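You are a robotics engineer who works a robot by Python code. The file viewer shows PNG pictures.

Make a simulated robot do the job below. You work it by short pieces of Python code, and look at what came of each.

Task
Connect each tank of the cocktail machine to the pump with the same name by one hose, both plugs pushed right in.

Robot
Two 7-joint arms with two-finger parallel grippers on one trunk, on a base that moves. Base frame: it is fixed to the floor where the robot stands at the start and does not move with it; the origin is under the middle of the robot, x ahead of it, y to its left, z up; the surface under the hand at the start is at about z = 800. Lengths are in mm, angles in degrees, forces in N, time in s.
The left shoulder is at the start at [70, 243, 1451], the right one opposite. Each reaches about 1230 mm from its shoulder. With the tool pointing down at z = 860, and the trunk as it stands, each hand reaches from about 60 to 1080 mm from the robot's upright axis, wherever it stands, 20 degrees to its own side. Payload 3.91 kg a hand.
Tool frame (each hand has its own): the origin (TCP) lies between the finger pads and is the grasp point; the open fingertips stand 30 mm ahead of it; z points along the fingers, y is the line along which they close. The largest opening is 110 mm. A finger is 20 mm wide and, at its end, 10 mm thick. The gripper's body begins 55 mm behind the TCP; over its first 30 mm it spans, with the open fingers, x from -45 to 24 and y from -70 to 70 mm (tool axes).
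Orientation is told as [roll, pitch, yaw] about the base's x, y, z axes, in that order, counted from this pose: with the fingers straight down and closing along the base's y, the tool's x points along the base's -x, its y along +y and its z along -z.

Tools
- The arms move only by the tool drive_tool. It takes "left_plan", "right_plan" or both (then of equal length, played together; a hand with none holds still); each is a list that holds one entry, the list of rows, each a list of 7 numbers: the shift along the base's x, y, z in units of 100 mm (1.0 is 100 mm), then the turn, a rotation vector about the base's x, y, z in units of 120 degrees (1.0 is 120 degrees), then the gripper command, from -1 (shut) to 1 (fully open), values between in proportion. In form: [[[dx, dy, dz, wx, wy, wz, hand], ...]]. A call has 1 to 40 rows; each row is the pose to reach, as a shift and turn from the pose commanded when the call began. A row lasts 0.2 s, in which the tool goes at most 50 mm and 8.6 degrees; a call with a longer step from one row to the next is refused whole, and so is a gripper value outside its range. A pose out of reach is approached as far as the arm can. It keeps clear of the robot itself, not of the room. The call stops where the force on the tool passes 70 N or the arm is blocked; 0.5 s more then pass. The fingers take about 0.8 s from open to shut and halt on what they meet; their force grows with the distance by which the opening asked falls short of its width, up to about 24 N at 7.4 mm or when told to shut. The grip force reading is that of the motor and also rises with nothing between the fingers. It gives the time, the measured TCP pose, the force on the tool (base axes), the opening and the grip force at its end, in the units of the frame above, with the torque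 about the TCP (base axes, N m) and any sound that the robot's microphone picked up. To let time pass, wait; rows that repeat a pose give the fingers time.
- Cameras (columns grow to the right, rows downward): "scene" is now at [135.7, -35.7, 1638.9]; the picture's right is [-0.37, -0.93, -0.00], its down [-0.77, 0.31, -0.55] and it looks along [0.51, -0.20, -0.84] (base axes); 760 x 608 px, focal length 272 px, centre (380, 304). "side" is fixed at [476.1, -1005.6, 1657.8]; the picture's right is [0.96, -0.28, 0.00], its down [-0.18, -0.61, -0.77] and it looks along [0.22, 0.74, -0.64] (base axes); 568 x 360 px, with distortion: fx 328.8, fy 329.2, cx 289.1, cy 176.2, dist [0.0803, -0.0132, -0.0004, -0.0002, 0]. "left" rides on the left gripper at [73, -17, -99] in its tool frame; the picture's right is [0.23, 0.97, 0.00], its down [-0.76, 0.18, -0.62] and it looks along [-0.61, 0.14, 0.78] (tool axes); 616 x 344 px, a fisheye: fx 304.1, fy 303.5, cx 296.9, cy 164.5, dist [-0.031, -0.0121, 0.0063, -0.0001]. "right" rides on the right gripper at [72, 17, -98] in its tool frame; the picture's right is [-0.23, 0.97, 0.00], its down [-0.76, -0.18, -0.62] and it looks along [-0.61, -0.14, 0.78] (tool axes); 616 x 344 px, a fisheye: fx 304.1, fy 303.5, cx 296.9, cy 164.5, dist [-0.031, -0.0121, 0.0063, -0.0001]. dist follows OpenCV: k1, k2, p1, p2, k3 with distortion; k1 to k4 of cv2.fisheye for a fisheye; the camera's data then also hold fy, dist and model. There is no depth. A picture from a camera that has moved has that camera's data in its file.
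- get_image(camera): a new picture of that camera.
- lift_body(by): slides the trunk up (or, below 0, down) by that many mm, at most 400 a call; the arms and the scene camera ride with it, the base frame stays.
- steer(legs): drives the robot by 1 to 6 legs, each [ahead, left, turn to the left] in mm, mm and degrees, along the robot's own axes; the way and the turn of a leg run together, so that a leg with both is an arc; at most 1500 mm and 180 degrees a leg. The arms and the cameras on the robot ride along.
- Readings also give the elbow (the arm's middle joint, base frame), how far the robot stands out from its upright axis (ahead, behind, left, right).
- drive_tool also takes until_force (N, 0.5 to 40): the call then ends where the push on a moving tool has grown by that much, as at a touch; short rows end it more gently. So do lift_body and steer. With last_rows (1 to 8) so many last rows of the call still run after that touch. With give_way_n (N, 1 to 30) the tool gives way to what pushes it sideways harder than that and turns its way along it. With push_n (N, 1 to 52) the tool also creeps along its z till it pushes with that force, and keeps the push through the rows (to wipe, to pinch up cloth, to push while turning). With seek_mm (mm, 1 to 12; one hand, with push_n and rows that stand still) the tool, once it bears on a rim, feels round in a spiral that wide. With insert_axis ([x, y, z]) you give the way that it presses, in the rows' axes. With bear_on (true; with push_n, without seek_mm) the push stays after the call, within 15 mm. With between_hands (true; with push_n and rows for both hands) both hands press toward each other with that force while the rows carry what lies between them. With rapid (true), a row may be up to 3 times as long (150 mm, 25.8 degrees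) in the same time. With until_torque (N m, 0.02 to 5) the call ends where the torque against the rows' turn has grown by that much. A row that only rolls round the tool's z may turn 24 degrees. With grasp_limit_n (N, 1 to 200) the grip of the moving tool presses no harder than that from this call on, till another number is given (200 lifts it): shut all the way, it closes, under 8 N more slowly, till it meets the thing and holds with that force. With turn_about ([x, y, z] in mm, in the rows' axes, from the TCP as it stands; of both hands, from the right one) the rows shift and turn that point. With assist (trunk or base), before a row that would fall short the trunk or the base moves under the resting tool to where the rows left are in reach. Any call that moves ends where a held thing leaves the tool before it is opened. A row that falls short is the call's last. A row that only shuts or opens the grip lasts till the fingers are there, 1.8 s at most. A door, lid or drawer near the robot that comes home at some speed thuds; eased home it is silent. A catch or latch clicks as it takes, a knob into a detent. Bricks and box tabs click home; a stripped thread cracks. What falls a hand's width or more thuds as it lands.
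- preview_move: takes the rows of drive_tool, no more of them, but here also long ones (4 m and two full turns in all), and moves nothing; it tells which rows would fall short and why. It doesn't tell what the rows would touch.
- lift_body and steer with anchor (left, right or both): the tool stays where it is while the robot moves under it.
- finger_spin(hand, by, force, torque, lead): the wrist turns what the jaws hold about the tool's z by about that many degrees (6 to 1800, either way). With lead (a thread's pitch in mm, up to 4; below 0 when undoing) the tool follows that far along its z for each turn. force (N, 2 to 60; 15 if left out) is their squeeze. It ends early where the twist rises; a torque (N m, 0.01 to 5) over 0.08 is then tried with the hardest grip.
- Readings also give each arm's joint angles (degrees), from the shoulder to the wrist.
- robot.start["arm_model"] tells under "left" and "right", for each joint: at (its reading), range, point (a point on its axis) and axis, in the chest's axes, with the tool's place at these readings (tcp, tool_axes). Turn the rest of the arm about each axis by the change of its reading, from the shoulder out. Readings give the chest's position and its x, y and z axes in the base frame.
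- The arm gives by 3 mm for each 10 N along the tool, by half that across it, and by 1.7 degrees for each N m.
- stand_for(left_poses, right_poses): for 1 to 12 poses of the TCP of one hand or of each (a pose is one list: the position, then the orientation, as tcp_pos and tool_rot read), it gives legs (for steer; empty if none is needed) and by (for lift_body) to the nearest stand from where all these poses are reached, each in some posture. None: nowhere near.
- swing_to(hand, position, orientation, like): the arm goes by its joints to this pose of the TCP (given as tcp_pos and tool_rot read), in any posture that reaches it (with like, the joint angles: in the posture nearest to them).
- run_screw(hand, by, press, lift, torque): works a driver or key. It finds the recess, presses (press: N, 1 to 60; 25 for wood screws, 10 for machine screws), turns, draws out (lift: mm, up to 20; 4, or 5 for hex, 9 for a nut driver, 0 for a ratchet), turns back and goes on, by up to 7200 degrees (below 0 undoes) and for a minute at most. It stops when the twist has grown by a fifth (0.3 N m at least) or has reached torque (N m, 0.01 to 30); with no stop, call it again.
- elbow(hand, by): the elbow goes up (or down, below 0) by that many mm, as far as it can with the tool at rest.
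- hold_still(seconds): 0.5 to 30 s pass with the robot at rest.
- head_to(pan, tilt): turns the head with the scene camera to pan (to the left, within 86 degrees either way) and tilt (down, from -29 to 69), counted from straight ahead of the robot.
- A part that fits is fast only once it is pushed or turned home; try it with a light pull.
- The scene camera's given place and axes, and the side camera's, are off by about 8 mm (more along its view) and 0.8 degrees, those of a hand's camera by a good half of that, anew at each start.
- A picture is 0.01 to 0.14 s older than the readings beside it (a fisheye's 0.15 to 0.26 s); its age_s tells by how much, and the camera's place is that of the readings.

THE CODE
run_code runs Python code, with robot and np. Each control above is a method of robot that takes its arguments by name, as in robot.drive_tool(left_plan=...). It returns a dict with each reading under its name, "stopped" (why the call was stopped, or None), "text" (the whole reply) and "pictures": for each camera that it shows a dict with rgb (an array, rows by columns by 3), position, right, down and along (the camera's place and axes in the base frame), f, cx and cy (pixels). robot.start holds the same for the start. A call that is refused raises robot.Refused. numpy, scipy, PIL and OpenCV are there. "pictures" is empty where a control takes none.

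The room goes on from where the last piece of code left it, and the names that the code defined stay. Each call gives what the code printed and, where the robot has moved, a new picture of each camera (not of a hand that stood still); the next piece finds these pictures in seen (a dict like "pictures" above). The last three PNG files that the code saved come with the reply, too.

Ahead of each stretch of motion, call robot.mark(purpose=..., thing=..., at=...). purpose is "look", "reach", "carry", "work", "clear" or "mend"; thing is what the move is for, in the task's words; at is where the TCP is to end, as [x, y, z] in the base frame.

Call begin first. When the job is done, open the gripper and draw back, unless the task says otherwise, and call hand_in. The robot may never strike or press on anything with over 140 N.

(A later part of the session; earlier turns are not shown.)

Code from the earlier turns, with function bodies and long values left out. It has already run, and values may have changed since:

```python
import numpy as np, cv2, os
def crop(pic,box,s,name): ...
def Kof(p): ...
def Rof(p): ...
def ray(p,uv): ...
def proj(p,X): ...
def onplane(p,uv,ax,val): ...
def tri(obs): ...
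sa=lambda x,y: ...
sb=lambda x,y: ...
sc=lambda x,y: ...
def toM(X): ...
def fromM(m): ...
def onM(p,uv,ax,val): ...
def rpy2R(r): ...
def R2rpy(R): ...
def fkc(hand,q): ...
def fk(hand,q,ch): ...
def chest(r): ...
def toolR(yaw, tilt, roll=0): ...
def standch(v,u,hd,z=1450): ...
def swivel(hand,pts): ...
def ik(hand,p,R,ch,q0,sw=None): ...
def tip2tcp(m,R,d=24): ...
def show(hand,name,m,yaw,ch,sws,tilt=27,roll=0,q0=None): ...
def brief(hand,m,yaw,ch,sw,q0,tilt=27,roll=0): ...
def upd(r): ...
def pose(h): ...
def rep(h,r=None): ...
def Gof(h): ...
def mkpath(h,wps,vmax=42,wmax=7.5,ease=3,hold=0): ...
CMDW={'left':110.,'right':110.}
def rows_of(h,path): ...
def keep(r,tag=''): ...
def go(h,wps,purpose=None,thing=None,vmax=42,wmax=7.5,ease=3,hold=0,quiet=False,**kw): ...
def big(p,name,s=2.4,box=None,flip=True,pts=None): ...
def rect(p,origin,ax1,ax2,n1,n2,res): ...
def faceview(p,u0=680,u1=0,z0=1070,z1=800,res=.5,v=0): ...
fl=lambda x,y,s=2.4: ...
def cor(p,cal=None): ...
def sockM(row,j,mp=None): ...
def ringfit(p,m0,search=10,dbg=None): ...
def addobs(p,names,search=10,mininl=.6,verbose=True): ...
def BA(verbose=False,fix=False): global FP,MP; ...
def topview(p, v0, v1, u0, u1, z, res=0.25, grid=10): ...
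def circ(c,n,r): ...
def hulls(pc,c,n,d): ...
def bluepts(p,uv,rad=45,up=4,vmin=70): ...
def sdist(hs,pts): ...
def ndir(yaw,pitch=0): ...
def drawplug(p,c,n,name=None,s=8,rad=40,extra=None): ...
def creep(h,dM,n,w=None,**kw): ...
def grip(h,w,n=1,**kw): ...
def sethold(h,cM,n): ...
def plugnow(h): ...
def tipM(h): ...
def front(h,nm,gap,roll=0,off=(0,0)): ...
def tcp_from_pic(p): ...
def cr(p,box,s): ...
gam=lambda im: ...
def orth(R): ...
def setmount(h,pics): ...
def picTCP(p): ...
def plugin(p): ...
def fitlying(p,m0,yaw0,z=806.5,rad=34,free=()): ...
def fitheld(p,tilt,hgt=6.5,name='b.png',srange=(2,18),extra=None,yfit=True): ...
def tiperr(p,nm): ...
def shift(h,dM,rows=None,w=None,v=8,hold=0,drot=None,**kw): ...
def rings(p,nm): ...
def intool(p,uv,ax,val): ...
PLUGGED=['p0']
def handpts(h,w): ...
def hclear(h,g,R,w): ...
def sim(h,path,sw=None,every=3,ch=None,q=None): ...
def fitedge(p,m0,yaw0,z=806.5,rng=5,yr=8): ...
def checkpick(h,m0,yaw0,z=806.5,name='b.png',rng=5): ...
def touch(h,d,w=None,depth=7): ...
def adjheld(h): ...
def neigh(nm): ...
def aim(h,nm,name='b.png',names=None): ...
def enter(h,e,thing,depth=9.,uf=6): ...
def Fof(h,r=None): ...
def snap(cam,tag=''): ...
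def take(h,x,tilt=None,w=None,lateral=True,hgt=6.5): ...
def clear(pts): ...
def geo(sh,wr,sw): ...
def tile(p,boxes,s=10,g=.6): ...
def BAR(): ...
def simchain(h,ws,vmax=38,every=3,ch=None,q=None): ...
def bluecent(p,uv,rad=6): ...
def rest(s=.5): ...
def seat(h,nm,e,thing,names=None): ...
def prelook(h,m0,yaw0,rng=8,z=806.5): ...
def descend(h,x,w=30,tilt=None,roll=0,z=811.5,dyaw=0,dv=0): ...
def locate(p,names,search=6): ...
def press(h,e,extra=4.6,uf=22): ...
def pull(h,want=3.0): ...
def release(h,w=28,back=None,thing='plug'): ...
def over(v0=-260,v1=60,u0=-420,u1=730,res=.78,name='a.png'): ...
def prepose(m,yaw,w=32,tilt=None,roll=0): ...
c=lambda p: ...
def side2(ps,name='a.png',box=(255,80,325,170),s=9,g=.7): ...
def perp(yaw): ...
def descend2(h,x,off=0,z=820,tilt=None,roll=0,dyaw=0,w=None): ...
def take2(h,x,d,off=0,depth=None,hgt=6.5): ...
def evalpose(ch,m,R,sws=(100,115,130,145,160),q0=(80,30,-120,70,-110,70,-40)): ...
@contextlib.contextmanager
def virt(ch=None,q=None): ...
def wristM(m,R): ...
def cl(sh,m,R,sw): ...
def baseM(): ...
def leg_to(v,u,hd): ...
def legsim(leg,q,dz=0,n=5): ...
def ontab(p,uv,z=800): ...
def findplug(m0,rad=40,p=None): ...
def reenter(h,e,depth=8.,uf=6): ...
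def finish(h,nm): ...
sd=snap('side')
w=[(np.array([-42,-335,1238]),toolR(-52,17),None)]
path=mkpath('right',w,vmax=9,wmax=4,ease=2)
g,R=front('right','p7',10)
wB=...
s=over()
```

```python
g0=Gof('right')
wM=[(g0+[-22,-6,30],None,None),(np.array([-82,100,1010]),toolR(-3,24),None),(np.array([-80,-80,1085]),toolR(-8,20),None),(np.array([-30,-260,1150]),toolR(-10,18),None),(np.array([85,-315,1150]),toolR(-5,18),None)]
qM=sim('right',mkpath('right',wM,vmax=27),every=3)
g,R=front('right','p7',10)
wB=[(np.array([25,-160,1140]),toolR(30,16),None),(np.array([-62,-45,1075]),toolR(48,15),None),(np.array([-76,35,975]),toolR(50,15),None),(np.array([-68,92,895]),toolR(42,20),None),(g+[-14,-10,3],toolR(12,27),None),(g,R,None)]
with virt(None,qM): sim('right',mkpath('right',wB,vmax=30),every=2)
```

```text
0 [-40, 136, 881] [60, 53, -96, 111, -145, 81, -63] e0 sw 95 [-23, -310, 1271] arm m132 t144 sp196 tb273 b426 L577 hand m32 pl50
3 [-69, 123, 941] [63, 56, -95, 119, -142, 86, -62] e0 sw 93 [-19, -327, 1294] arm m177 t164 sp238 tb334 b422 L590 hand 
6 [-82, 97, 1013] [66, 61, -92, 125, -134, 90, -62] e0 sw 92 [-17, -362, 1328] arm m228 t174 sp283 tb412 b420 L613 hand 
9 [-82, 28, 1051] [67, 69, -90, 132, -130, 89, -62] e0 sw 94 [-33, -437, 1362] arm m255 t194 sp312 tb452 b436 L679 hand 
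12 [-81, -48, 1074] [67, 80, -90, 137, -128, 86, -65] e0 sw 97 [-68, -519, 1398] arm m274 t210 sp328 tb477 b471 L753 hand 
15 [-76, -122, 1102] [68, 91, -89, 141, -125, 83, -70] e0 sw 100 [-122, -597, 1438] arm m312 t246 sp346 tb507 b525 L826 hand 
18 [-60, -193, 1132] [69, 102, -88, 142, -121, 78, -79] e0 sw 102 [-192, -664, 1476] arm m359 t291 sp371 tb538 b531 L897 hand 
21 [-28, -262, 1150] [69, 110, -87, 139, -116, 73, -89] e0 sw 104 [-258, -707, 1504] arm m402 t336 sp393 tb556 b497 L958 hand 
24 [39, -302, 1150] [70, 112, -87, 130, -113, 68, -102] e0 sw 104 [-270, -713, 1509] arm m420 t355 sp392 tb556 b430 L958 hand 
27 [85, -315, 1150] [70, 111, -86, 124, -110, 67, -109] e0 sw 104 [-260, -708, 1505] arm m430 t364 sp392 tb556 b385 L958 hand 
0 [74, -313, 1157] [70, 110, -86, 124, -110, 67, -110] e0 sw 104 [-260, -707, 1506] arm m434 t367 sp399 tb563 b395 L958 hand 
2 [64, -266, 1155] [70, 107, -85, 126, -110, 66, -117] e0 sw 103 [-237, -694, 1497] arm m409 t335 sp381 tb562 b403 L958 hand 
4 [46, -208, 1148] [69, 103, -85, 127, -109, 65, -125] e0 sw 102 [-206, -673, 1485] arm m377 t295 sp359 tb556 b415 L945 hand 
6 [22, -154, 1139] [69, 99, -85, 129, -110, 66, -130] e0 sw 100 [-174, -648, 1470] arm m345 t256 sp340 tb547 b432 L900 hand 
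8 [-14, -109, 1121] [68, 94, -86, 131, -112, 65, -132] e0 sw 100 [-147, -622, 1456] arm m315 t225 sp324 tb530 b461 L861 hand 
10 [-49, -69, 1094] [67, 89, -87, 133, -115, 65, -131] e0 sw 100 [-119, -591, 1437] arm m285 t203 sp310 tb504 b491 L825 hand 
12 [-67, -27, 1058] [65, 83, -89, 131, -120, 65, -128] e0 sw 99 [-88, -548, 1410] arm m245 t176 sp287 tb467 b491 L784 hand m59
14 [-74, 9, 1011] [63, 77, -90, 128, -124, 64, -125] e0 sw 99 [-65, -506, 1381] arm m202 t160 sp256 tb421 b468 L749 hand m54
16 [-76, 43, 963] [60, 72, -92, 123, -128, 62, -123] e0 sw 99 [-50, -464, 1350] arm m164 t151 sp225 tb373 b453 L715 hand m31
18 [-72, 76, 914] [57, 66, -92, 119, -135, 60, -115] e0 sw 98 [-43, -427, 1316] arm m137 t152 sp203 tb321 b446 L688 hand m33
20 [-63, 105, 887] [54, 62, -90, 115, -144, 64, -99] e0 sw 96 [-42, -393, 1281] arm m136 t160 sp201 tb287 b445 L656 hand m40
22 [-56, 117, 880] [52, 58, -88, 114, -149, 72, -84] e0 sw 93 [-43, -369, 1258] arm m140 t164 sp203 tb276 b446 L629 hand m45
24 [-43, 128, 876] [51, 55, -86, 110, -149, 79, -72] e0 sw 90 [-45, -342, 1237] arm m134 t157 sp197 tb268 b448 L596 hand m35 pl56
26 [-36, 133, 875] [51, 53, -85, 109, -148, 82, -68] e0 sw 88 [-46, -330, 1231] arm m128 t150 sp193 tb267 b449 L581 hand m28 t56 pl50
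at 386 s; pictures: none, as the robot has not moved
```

```python
wM=[(g0+[-22,-6,30],None,None),(np.array([-78,100,1010]),toolR(-3,24),None),(np.array([-68,-80,1080]),toolR(-8,20),None),(np.array([-10,-258,1145]),toolR(-10,18),None),(np.array([90,-312,1150]),toolR(-5,18),None)]
go('right',wM,'mend','hose for LEMON (free end over the table edge)',vmax=27)
rest(.6); s=over(-260,420,-520,730,res=1.0)
```

```text
right t 391.5 stop None G [  88.5 -315.4 1149.1] rpy [0.0, -18.1, -15.3] F [-0.   0.7 -0.6] w 12.2 23.8
   q [69.0, 109.9, -85.8, 123.9, -111.1, 66.4, -107.8] sw 104 elbow [-248. -704. 1502.] {'mach': 436, 'tank': 370, 'spout': 399, 'table': 561, 'back': 393, 'left': 964}
    {"right joints allow a turn about the tool's z of": [280.0, -60.0], 'stops so far': 1}
at 392 s; pictures: scene, right, side, a.png
```

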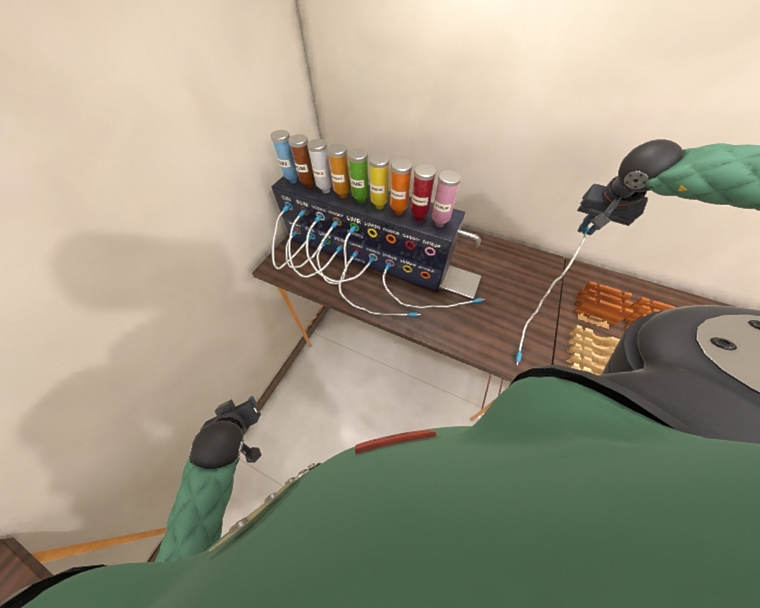

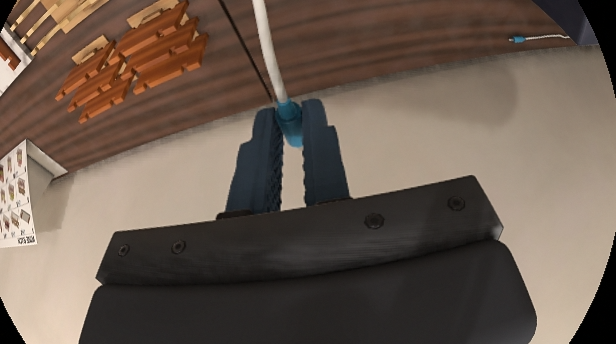

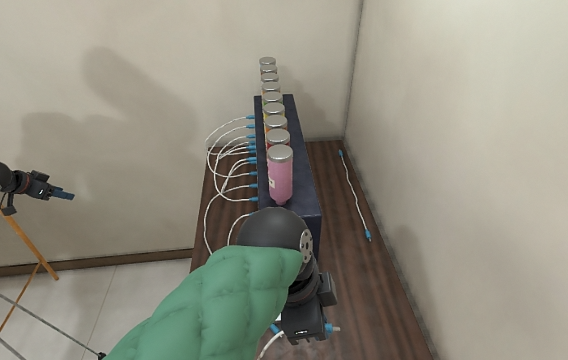

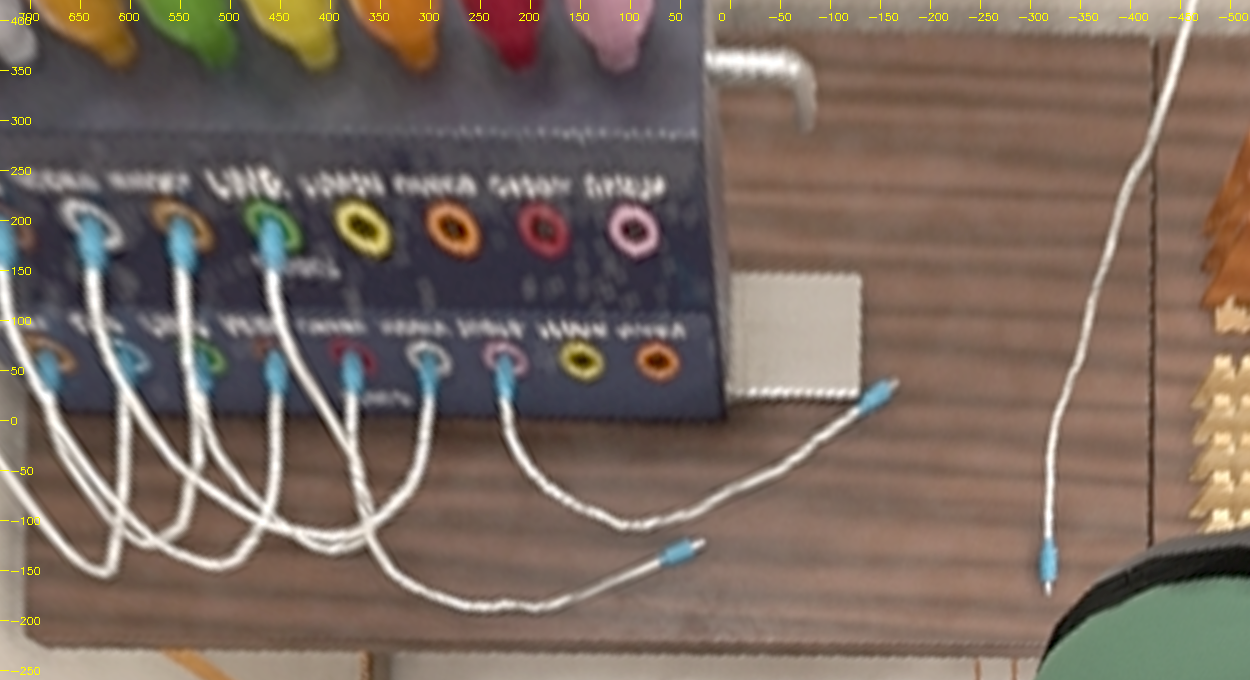

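```python
g,R=front('right','p7',10)
wB=[(np.array([68,-170,1152]),toolR(28,16),None),(np.array([-25,-52,1120]),toolR(48,15),None),(np.array([-74,50,1010]),toolR(50,15),None),(np.array([-68,100,905]),toolR(40,20),None),(g+[-14,-10,4],toolR(12,27),None),(g,R,None)]
sim('right',mkpath('right',wB,vmax=28),every=3)
go('right',wB,'carry','hose for LEMON (pump plug)',vmax=28)
rest(.8); s=over(); p,e=aim('right','p7')
```

```text
0 [88, -310, 1149] [69, 109, -85, 124, -110, 67, -109] e0 sw 104 [-251, -708, 1501] arm m426 t360 sp389 tb556 b382 L964 hand 
3 [82, -236, 1152] [69, 104, -84, 124, -108, 67, -122] e0 sw 101 [-212, -683, 1485] arm m392 t312 sp365 tb559 b382 L964 hand 
6 [62, -154, 1151] [70, 98, -82, 125, -106, 67, -134] e0 sw 99 [-166, -647, 1464] arm m354 t255 sp343 tb560 b392 L900 hand 
9 [9, -92, 1137] [69, 93, -82, 129, -108, 68, -138] e0 sw 97 [-134, -615, 1448] arm m319 t213 sp329 tb546 b435 L846 hand 
12 [-38, -31, 1107] [68, 85, -84, 131, -113, 69, -133] e0 sw 96 [-94, -566, 1421] arm m280 t177 sp314 tb517 b478 L788 hand 
15 [-67, 21, 1051] [65, 77, -86, 130, -120, 68, -126] e0 sw 96 [-61, -508, 1384] arm m230 t153 sp281 tb461 b464 L737 hand m55
18 [-73, 65, 982] [61, 70, -89, 124, -127, 66, -121] e0 sw 96 [-42, -454, 1342] arm m176 t147 sp237 tb391 b445 L694 hand m31 t58
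21 [-68, 98, 908] [55, 64, -90, 118, -139, 64, -108] e0 sw 95 [-39, -411, 1293] arm m139 t154 sp204 tb312 b442 L665 hand m36
24 [-56, 117, 883] [51, 58, -87, 115, -149, 73, -84] e0 sw 92 [-42, -374, 1252] arm m140 t164 sp203 tb279 b445 L628 hand m45
27 [-38, 132, 875] [50, 53, -84, 110, -149, 83, -69] e0 sw 88 [-46, -338, 1226] arm m129 t152 sp192 tb267 b449 L585 hand m30 t58 pl52
28 [-36, 133, 875] [50, 53, -84, 110, -148, 84, -68] e0 sw 87 [-46, -335, 1224] arm m127 t150 sp191 tb267 b449 L581 hand m28 t56 pl50
right t 398.4 stop None G [-35.5 134.4 875.6] rpy [0.4, -27.5, -10.7] F [0.4 0.3 0.4] w 12.2 24.3
   q [51.1, 53.6, -84.9, 110.4, -148.2, 82.8, -67.8] sw 88 elbow [ -37. -333. 1228.] {'mach': 137, 'tank': 158, 'spout': 200, 'table': 275, 'back': 449, 'left': 584}
    {"right joints allow a turn about the tool's z of": [260.0, -130.0], 'stops so far': 1}
rings ['p4', 'p5', 'p6', 'p8'] fit [-0.12 -0.86 -1.5   0.09  0.    0.  ] rms 0.04
tip - socket [-8.72  1.66 -1.1 ] yaw 0.4 pitch -0.3
at 399 s; pictures: scene, right, side, a.png, b.png
```

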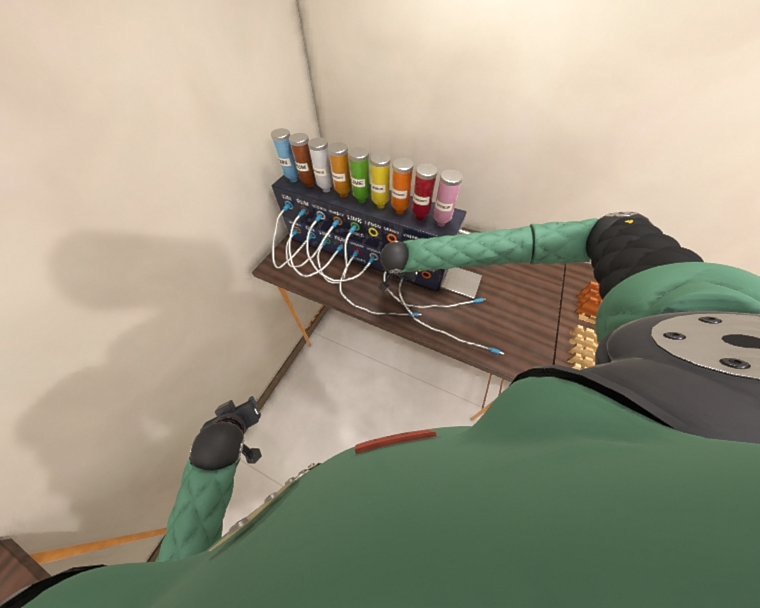

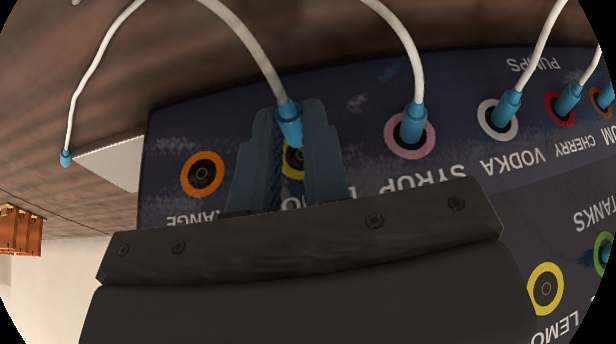

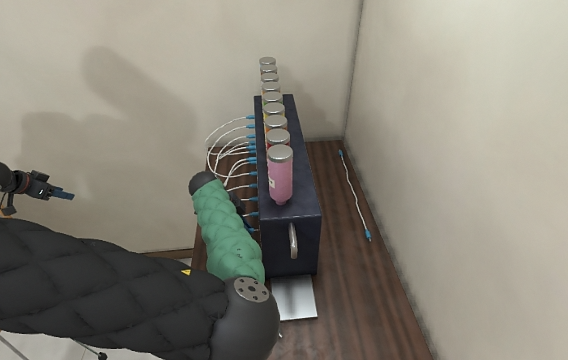

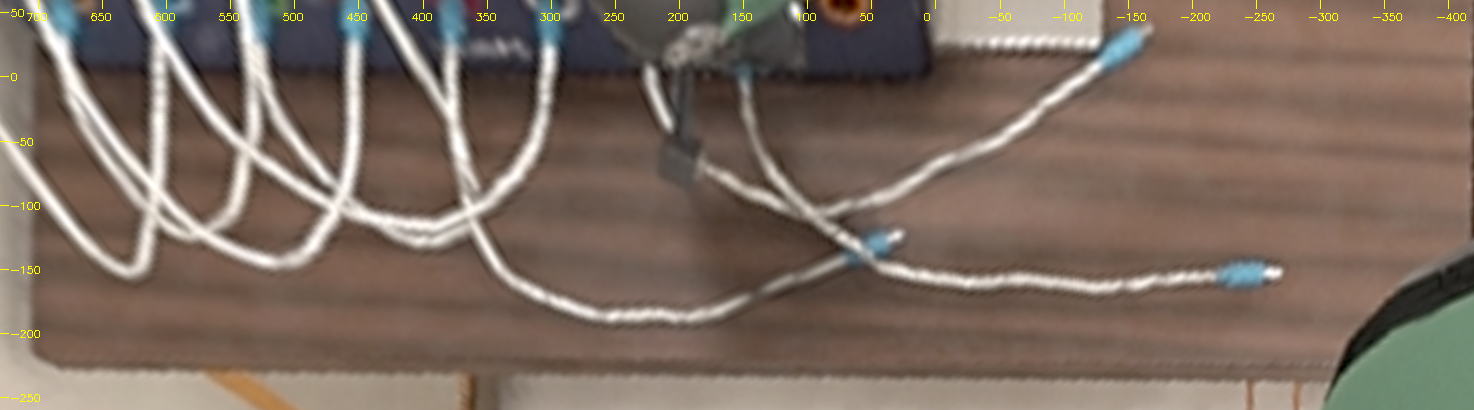

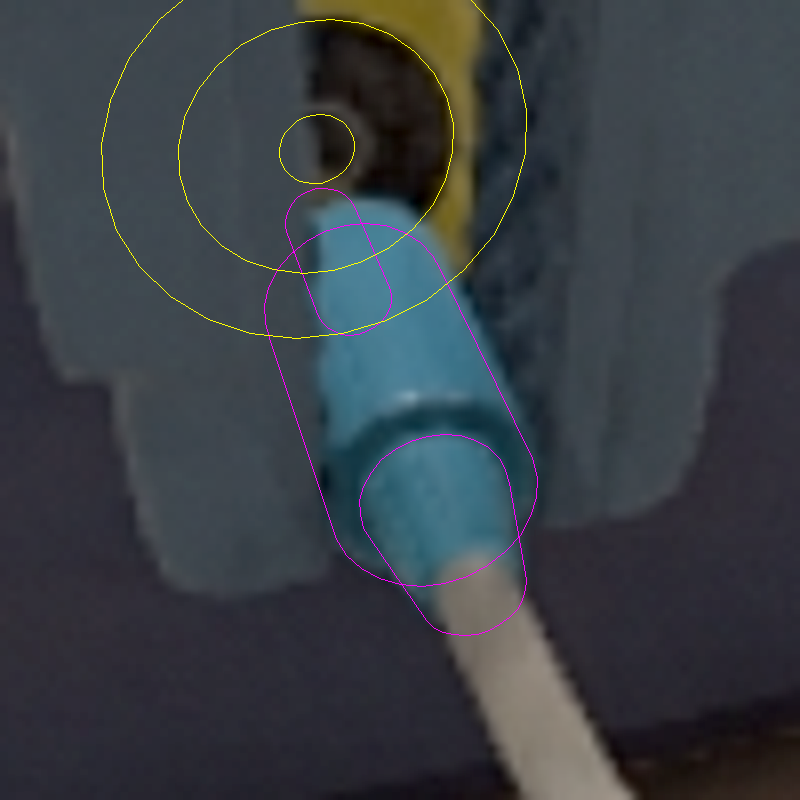

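```python
ok=seat('right','p7',e,'LEMON pump plug'); print(ok)
```

```text
right t 401.8 stop None G [-21.2 131.9 875.1] rpy [0.6, -27.5, -10.2] F [-3.4  2.4  1.4] w 12.2 24.2
   q [51.4, 54.2, -84.6, 109.3, -147.7, 81.3, -69.3] sw 89 elbow [ -38. -339. 1231.] {'mach': 128, 'tank': 147, 'spout': 193, 'table': 276, 'back': 449, 'left': 586}
    {"right joints allow a turn about the tool's z of": [260.0, -130.0], 'stops so far': 1}
rings ['p4', 'p5', 'p6', 'p8'] fit [ 1.19 -0.66 -1.48  0.06 -0.   -0.02] rms 0.02
tip - socket [ 6.37  0.05 -0.8 ] yaw 0.7 pitch -0.4
right t 404.0 stop None G [-14.7 132.1 875.1] rpy [0.2, -27.1, -10.5] F [-13.6   2.1   0.1] w 12.2 24.4
   q [51.6, 54.3, -84.4, 108.4, -146.7, 81.0, -69.9] sw 89 elbow [ -37. -337. 1234.] {'mach': 121, 'tank': 140, 'spout': 186, 'table': 276, 'back': 447, 'left': 586}
    {"right joints allow a turn about the tool's z of": [260.0, -130.0], 'heard': 'snap', 'stops so far': 1}
right t 405.1 stop None G [-14.7 132.1 875. ] rpy [0.3, -27.7, -10.6] F [ 0.6  2.6 -0.3] w 12.2 24.2
   q [51.5, 54.2, -84.5, 108.7, -147.6, 81.4, -69.4] sw 89 elbow [ -37. -337. 1236.] {'mach': 123, 'tank': 143, 'spout': 188, 'table': 273, 'back': 448, 'left': 586}
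    {'left_mean force': [-0.2, 0.33, -0.08], 'right_mean force': [1.24, 2.75, -1.3], "right joints allow a turn about the tool's z of": [260.0, -130.0], 'stops so far': 1}
rings ['p4', 'p5', 'p6', 'p8'] fit [ 0.96 -1.44 -1.82  0.13 -0.   -0.07] rms 0.02
tip - socket [13.11 -0.02 -0.54] yaw 0.3 pitch -0.2
True
at 405 s; pictures: scene, right, side, b.png
```

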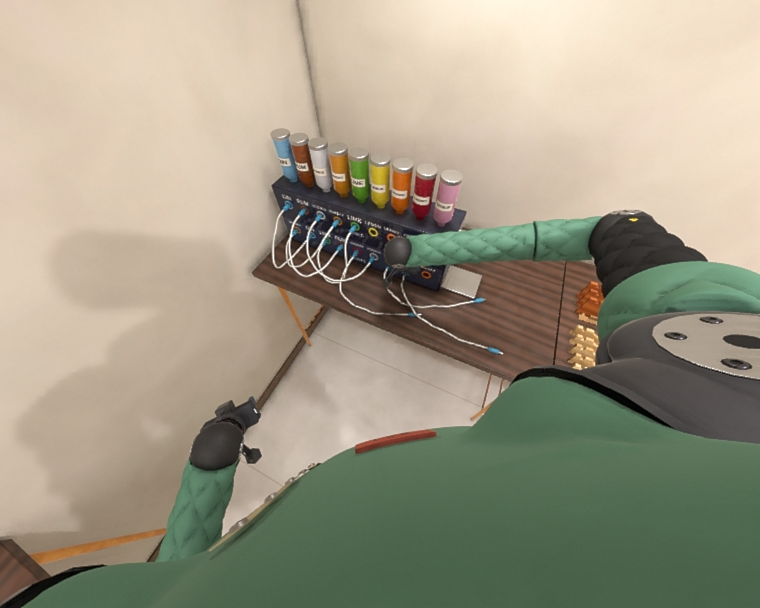

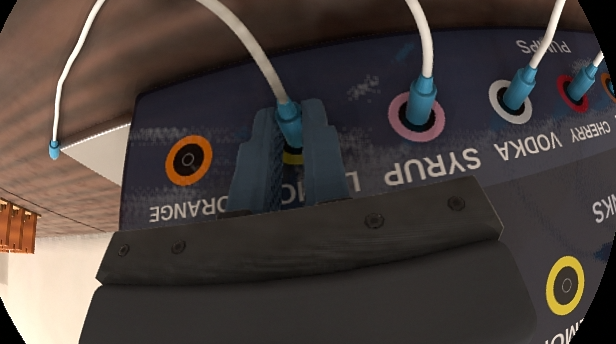

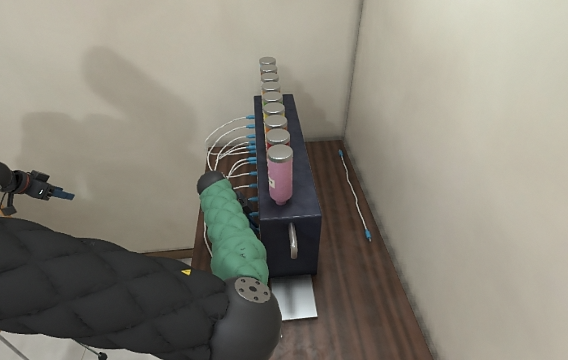

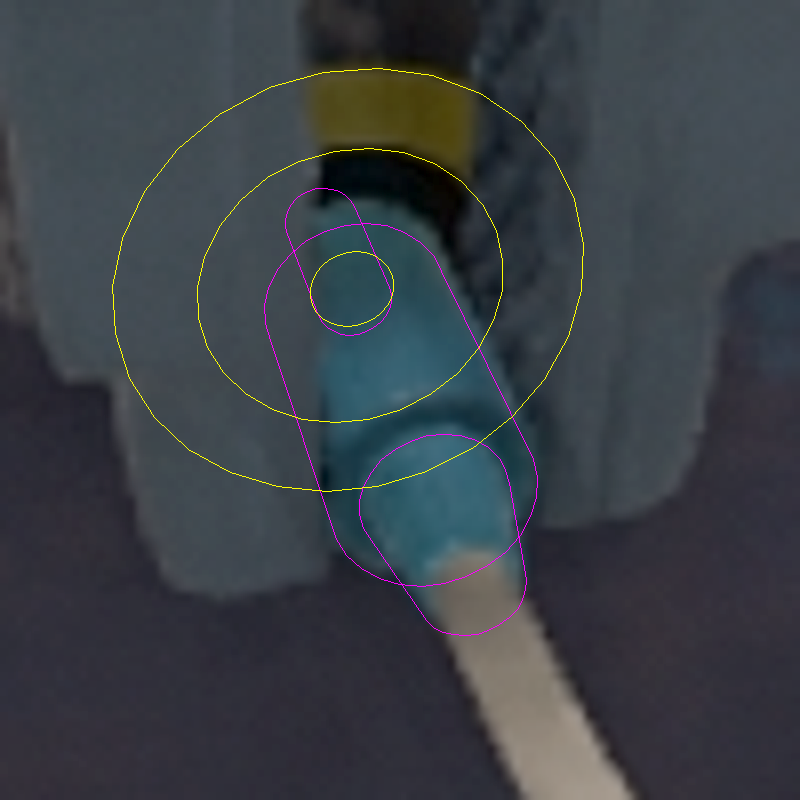

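```python
m,yaw=findplug((-153,-237)); g0=Gof('right'); CW=CMDW['right']; CMDW['right']=26
w=[(g0+[-24,-4,38],None,None),(np.array([-100,0,935]),toolR(-40,27),30),prepose(m,yaw,w=30)]
q1=sim('right',mkpath('right',w),every=3)
g,R=front('right','t5',10)
with virt(None,q1):
    w2=[(np.array([m[0],m[1]+5,808]),toolR(yaw,28),30)]; q2=sim('right',mkpath('right',w2,vmax=30),every=5)
with virt(None,q2):
    w3=[(Gof('right')+[2,8,35],None,None),(np.array([-135,-60,975]),toolR(-62,28),None),(np.array([-112,130,1030]),toolR(-28,28),None),(g+[-24,-8,6],R,None),(g,R,None)]
    q3=sim('right',mkpath('right',w3,vmax=32),every=3)
CMDW['right']=CW
```

```text
plug at [-154.  -239.3] yaw -83 size [4.  8.3]
0 [-18, 134, 884] [52, 54, -84, 110, -147, 82, -70] e0 sw 89 [-41, -337, 1236] arm m118 t136 sp183 tb276 b444 L581 hand m10 t38 pl37
3 [-69, 91, 929] [51, 57, -82, 119, -144, 93, -57] e0 sw 87 [-42, -360, 1245] arm m169 t175 sp226 tb322 b445 L604 hand m56
6 [-92, 22, 935] [47, 60, -79, 122, -138, 101, -37] e0 sw 87 [-52, -396, 1246] arm m181 t192 sp237 tb328 b455 L638 hand 
9 [-123, -70, 923] [41, 66, -76, 126, -132, 102, -16] e0 sw 91 [-69, -456, 1262] arm m188 t212 sp246 tb316 b472 L703 hand 
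12 [-151, -181, 878] [32, 74, -77, 126, -128, 94, 2] e0 sw 102 [-93, -524, 1298] arm m195 t237 sp239 tb270 b496 L797 hand 
14 [-158, -211, 864] [30, 76, -78, 126, -127, 90, 6] e0 sw 106 [-99, -539, 1310] arm m206 t249 sp237 tb255 b502 L825 hand z56
0 [-166, -216, 864] [30, 76, -78, 125, -128, 90, 6] e0 sw 106 [-102, -540, 1310] arm m216 t259 sp246 tb256 b505 L830 hand z56
4 [-154, -234, 808] [28, 74, -80, 119, -131, 85, 5] e0 sw 110 [-105, -535, 1291] arm m216 t260 sp236 tb200 b508 L848 hand z0
0 [-154, -233, 814] [28, 75, -79, 120, -130, 85, 5] e0 sw 110 [-105, -536, 1295] arm m216 t259 sp235 tb206 b508 L847 hand z6
3 [-148, -198, 886] [32, 76, -77, 126, -126, 93, 3] e0 sw 104 [-98, -534, 1312] arm m196 t237 sp234 tb278 b501 L812 hand 
6 [-141, -122, 943] [39, 71, -74, 128, -125, 102, -4] e0 sw 94 [-79, -492, 1291] arm m196 t218 sp257 tb335 b482 L741 hand 
9 [-133, -36, 985] [45, 64, -74, 127, -126, 109, -13] e0 sw 86 [-58, -426, 1264] arm m217 t209 sp270 tb377 b461 L665 hand 
12 [-123, 54, 1018] [52, 56, -76, 125, -129, 112, -27] e0 sw 82 [-40, -350, 1253] arm m226 t193 sp270 tb410 b443 L592 hand 
15 [-108, 150, 1029] [58, 49, -79, 119, -133, 108, -45] e0 sw 80 [-30, -278, 1254] arm m219 t168 sp259 tb421 b433 L524 hand 
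18 [-77, 242, 1010] [62, 44, -83, 110, -138, 97, -65] e0 sw 82 [-27, -225, 1259] arm m202 t138 sp247 tb402 b430 L467 hand 
21 [-34, 273, 995] [63, 43, -83, 103, -138, 92, -71] e0 sw 83 [-27, -209, 1260] arm m185 t114 sp238 tb387 b430 L441 hand m28 t56 pl38
at 405 s; pictures: none, as the robot has not moved
```

```python
release('right',26,thing='LEMON pump plug'); PLUGGED.append('p7'); g0=Gof('right'); w[0]=(g0+[-24,-4,38],None,None)
go('right',w,'reach','LEMON hose (tank plug)')
p,x=prelook('right',m,yaw)
```

```text
right t 405.9 stop None G [-14.7 130.9 874.4] rpy [0.3, -27.6, -10.6] F [ 0.5  0.2 -0.9] w 26.3 0.0
   q [51.5, 54.3, -84.5, 108.8, -147.5, 81.4, -69.4] sw 89 elbow [ -33. -338. 1234.] {'mach': 123, 'tank': 142, 'spout': 188, 'table': 276, 'back': 447, 'left': 587}
right t 409.4 stop None G [-158.2 -209.6  864.5] rpy [-0.2, -28.0, -93.0] F [-0.9 -0.2  0.2] w 30.6 0.1
   q [28.2, 75.6, -75.3, 125.5, -127.8, 91.4, 6.3] sw 105 elbow [ -97. -537. 1307.] {'mach': 215, 'tank': 258, 'spout': 247, 'table': 261, 'back': 507, 'left': 827}
    {"right joints allow a turn about the tool's z of": [170.0, -180.0], 'stops so far': 1}
plug [-152.5 -237.2  -88. ] score 2.18
at 410 s; pictures: scene, right, side, b.png, a.png
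```

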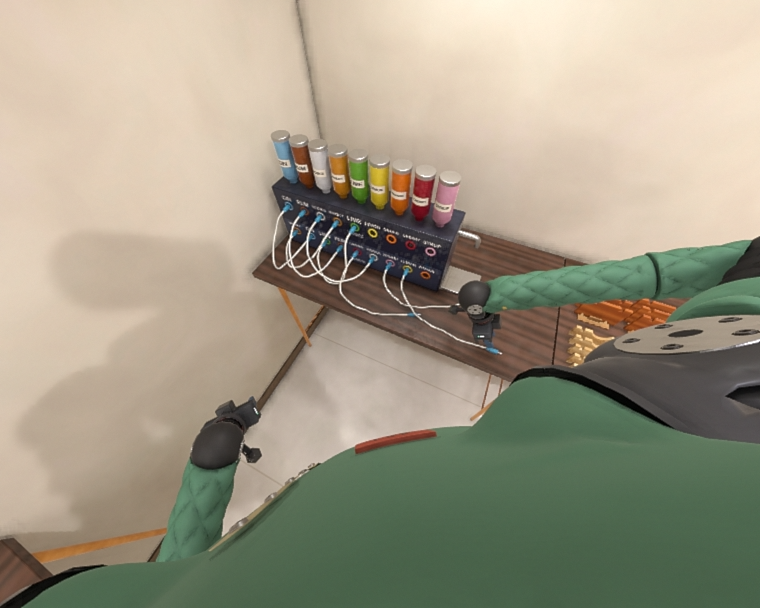

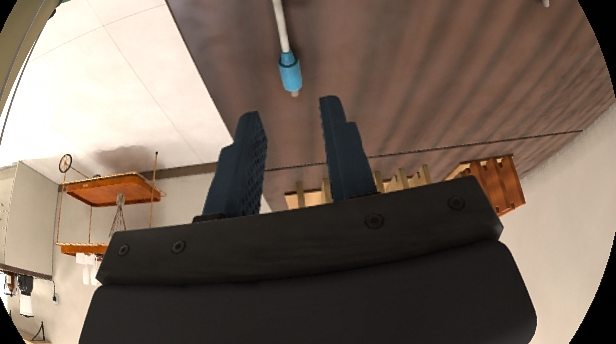

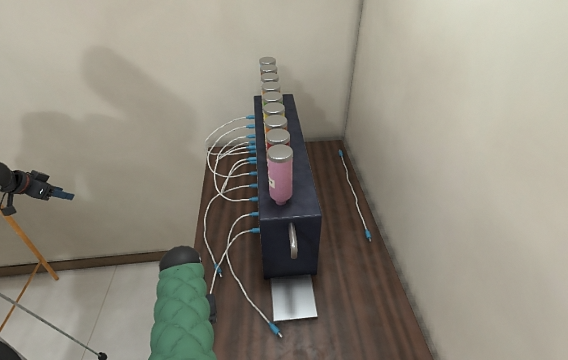

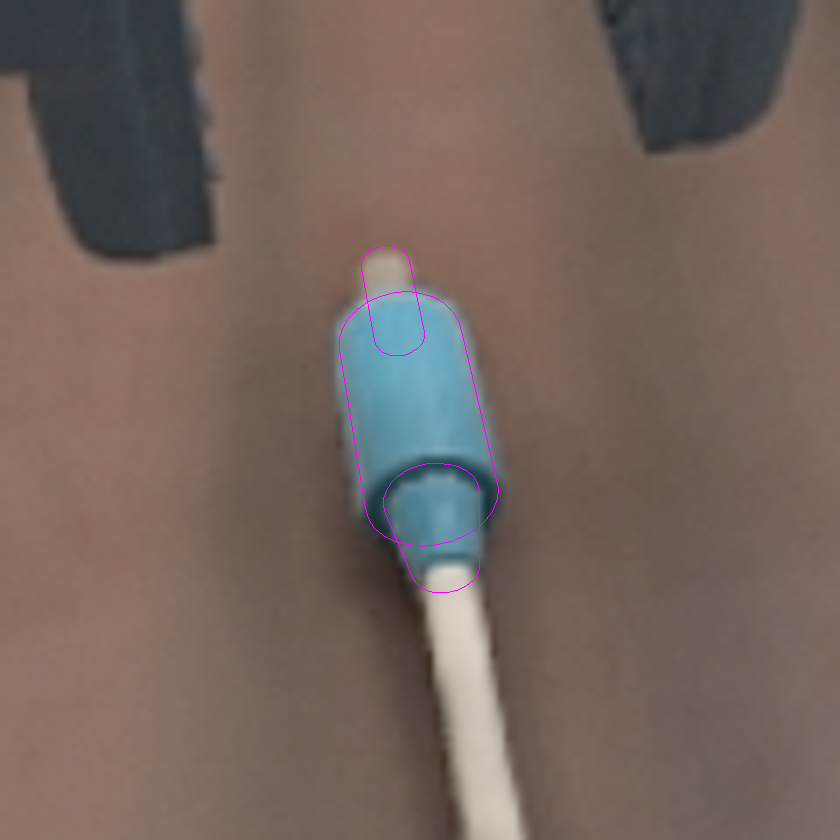

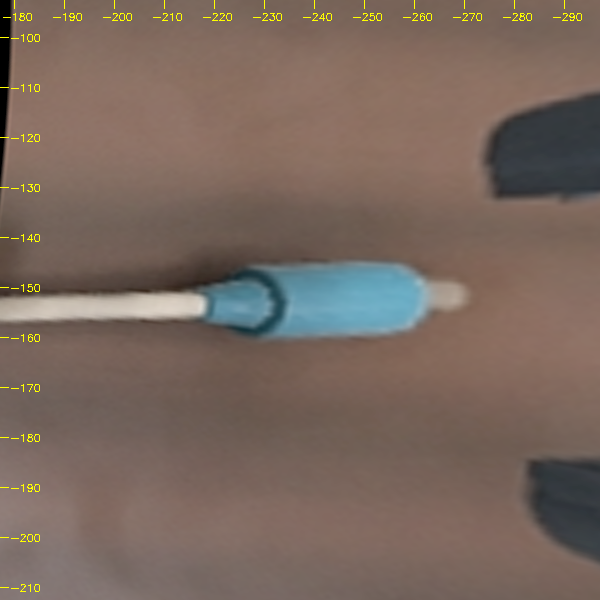

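```python
descend('right',x); rest(); q=take('right',x)
g0=Gof('right'); g,R=front('right','t5',10)
w=[(g0+[2,8,40],None,None),(np.array([-130,-140,990]),toolR(-66,20),None),(np.array([-112,20,1085]),toolR(-35,17),None),(np.array([-95,190,1060]),toolR(-10,24),None),(g+[-24,-6,8],R,None),(g,R,None)]
sim('right',mkpath('right',w,vmax=34),every=2);
```

```text
plug [-153.9 -240.5  -87.9] score 1.64
needed shift [-0.7 -4.5  0. ] along 4.5 yaw diff 0.1 G [-153.2 -234.4  811.3]
right t 413.7 stop stopped in row 5 (right hand): the force on the tool changed by as much as was asked; the commanded pose now lies on the row's line, as far along as the tool got G [-157.4 -236.1  808.2] rpy [0.0, -28.1, -98.1] F [ 0.3 -0.4  1.6] w 30.3 0.4
   q [24.6, 74.4, -76.4, 119.9, -129.1, 85.6, 9.0] sw 109 elbow [-103. -539. 1286.] {'mach': 221, 'tank': 265, 'spout': 240, 'table': 204, 'back': 513, 'left': 852}
right t 415.0 stop None G [-156.  -234.6  806.4] rpy [-0.2, -28.1, -98.0] F [-0.3 -0.4  1.9] w 12.6 24.5
   q [24.6, 74.4, -76.3, 119.7, -128.9, 85.5, 8.7] sw 109 elbow [-103. -539. 1286.] {'mach': 220, 'tank': 264, 'spout': 238, 'table': 204, 'back': 513, 'left': 852}
    {'left_mean force': [-0.04, -0.45, -0.01], 'right_mean force': [-0.07, -0.35, 1.27], "right joints allow a turn about the tool's z of": [170.0, -180.0], 'stops so far': 1}
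held s 10.0 dy -1.0 score 7.23 [-1.9 -1.  29. ]
0 [-153, -233, 816] [25, 75, -76, 120, -128, 86, 8] e0 sw 108 [-106, -542, 1292] arm m206 t250 sp224 tb207 b509 L846 hand z8
2 [-150, -220, 868] [27, 77, -74, 125, -125, 90, 8] e0 sw 106 [-103, -549, 1316] arm m197 t240 sp222 tb260 b506 L833 hand 
4 [-141, -189, 928] [31, 79, -72, 130, -124, 92, 1] e0 sw 103 [-100, -553, 1339] arm m201 t233 sp239 tb326 b503 L816 hand 
6 [-131, -148, 982] [35, 79, -69, 134, -123, 93, -9] e0 sw 98 [-94, -549, 1349] arm m222 t224 sp270 tb385 b497 L793 hand 
8 [-124, -98, 1028] [40, 77, -67, 135, -121, 98, -19] e0 sw 92 [-81, -525, 1338] arm m245 t210 sp302 tb434 b484 L755 hand 
10 [-118, -42, 1067] [45, 72, -65, 135, -120, 102, -28] e0 sw 87 [-63, -485, 1320] arm m273 t207 sp324 tb474 b466 L710 hand 
12 [-112, 23, 1085] [50, 65, -65, 132, -120, 105, -38] e0 sw 82 [-45, -428, 1296] arm m279 t199 sp319 tb493 b448 L656 hand 
14 [-106, 92, 1080] [53, 58, -68, 127, -125, 106, -48] e0 sw 79 [-33, -362, 1272] arm m261 t183 sp296 tb472 b436 L596 hand 
16 [-100, 159, 1068] [56, 51, -72, 122, -130, 106, -56] e0 sw 78 [-28, -299, 1258] arm m239 t166 sp273 tb458 b431 L536 hand 
18 [-87, 221, 1044] [58, 46, -76, 115, -136, 103, -64] e0 sw 78 [-29, -247, 1248] arm m214 t147 sp251 tb439 b432 L484 hand 
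20 [-57, 266, 1004] [59, 42, -79, 107, -141, 97, -71] e0 sw 79 [-34, -216, 1238] arm m186 t129 sp232 tb395 b437 L447 hand m51
22 [-32, 273, 995] [59, 42, -79, 104, -141, 94, -73] e0 sw 79 [-33, -215, 1239] arm m178 t118 sp228 tb386 b436 L441 hand m26 t54 pl50
at 415 s; pictures: scene, right, side, a.png, b.png
```

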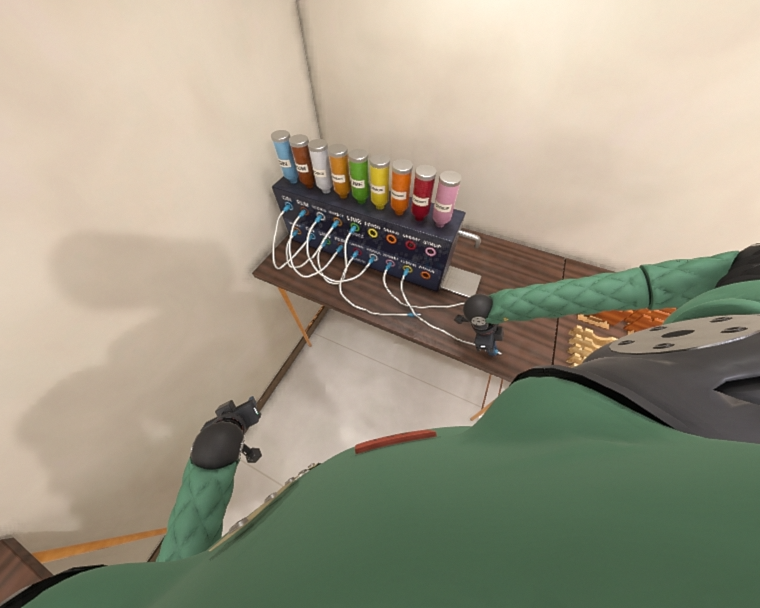

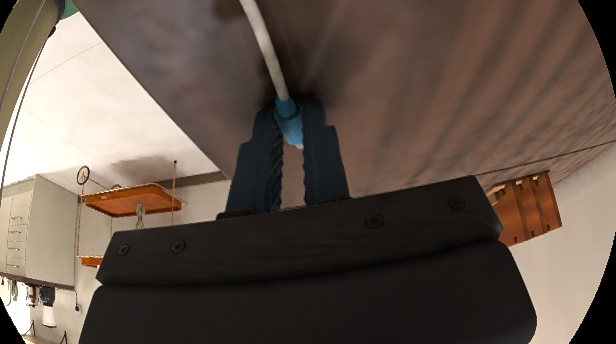

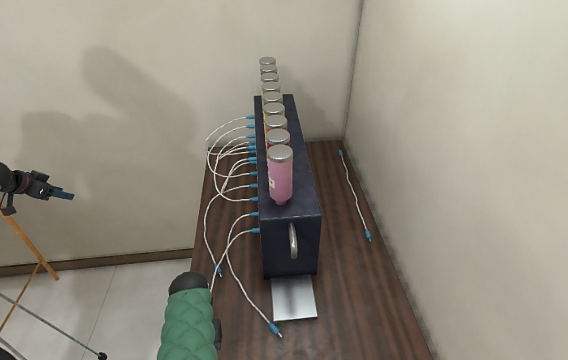

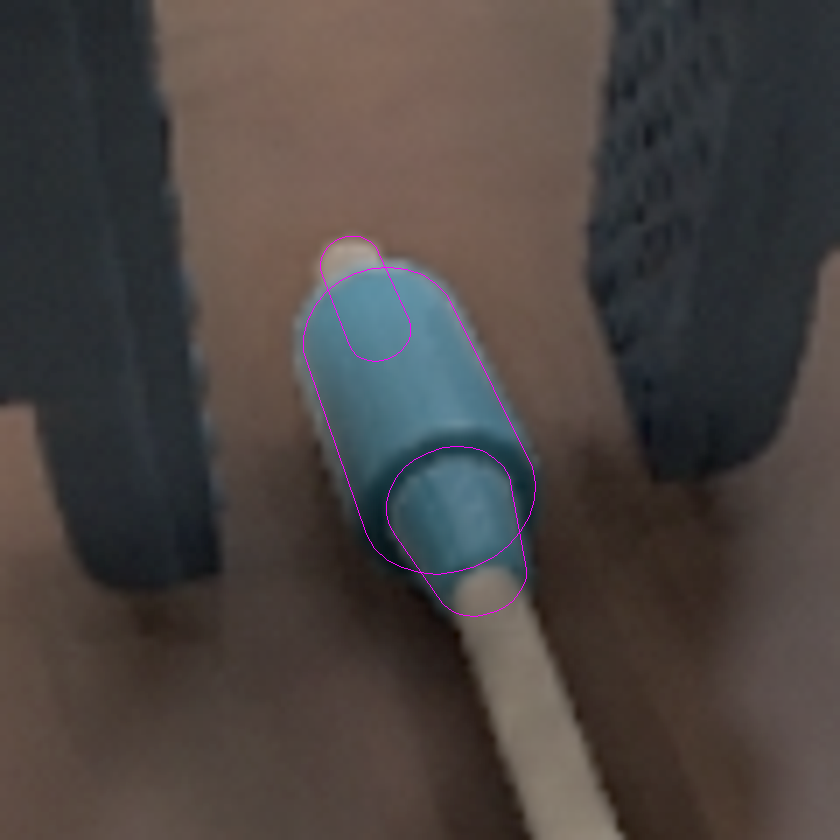

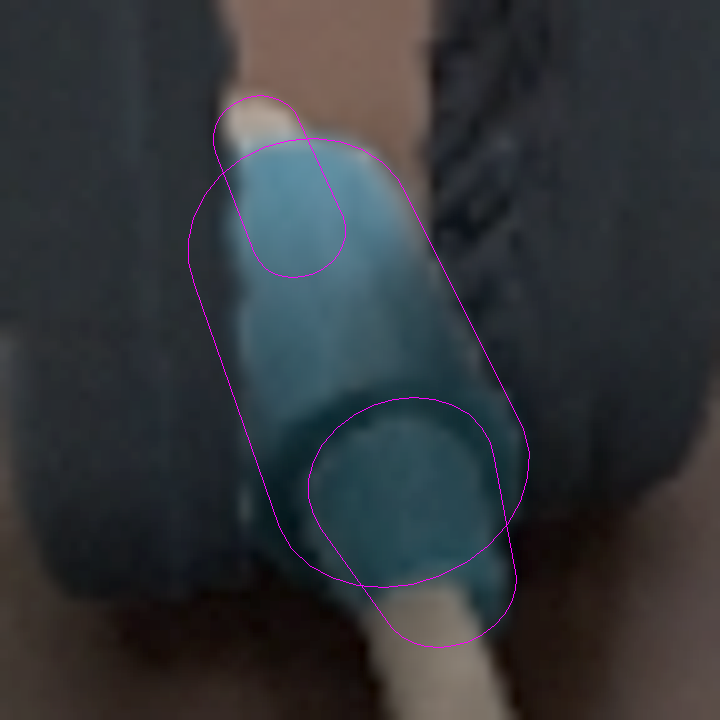

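```python
go('right',w,'carry','LEMON hose (tank plug)',vmax=34)
rest(.8); s=over(); p,e=aim('right','t5')
```

```text
right t 420.0 stop None G [-35.2 272.5 992.4] rpy [0.5, -28.0, -10.8] F [ 1.2  0.3 -0.5] w 12.6 24.2
   q [58.8, 42.8, -78.2, 105.4, -141.4, 94.5, -72.4] sw 79 elbow [ -30. -219. 1236.] {'mach': 183, 'tank': 124, 'spout': 231, 'table': 393, 'back': 437, 'left': 447}
    {"right joints allow a turn about the tool's z of": [260.0, -110.0], 'stops so far': 1}
rings ['p4', 'p5', 'p6', 'p7', 't2', 't3', 't4', 't6', 't7', 't8'] fit [ 1.05 -2.18 -0.23  0.14 -0.08  0.03] rms 0.05
tip - socket [-12.   -0.7  -3.5] yaw 0.1 pitch -0.3
at 421 s; pictures: scene, right, side, a.png, b.png
```

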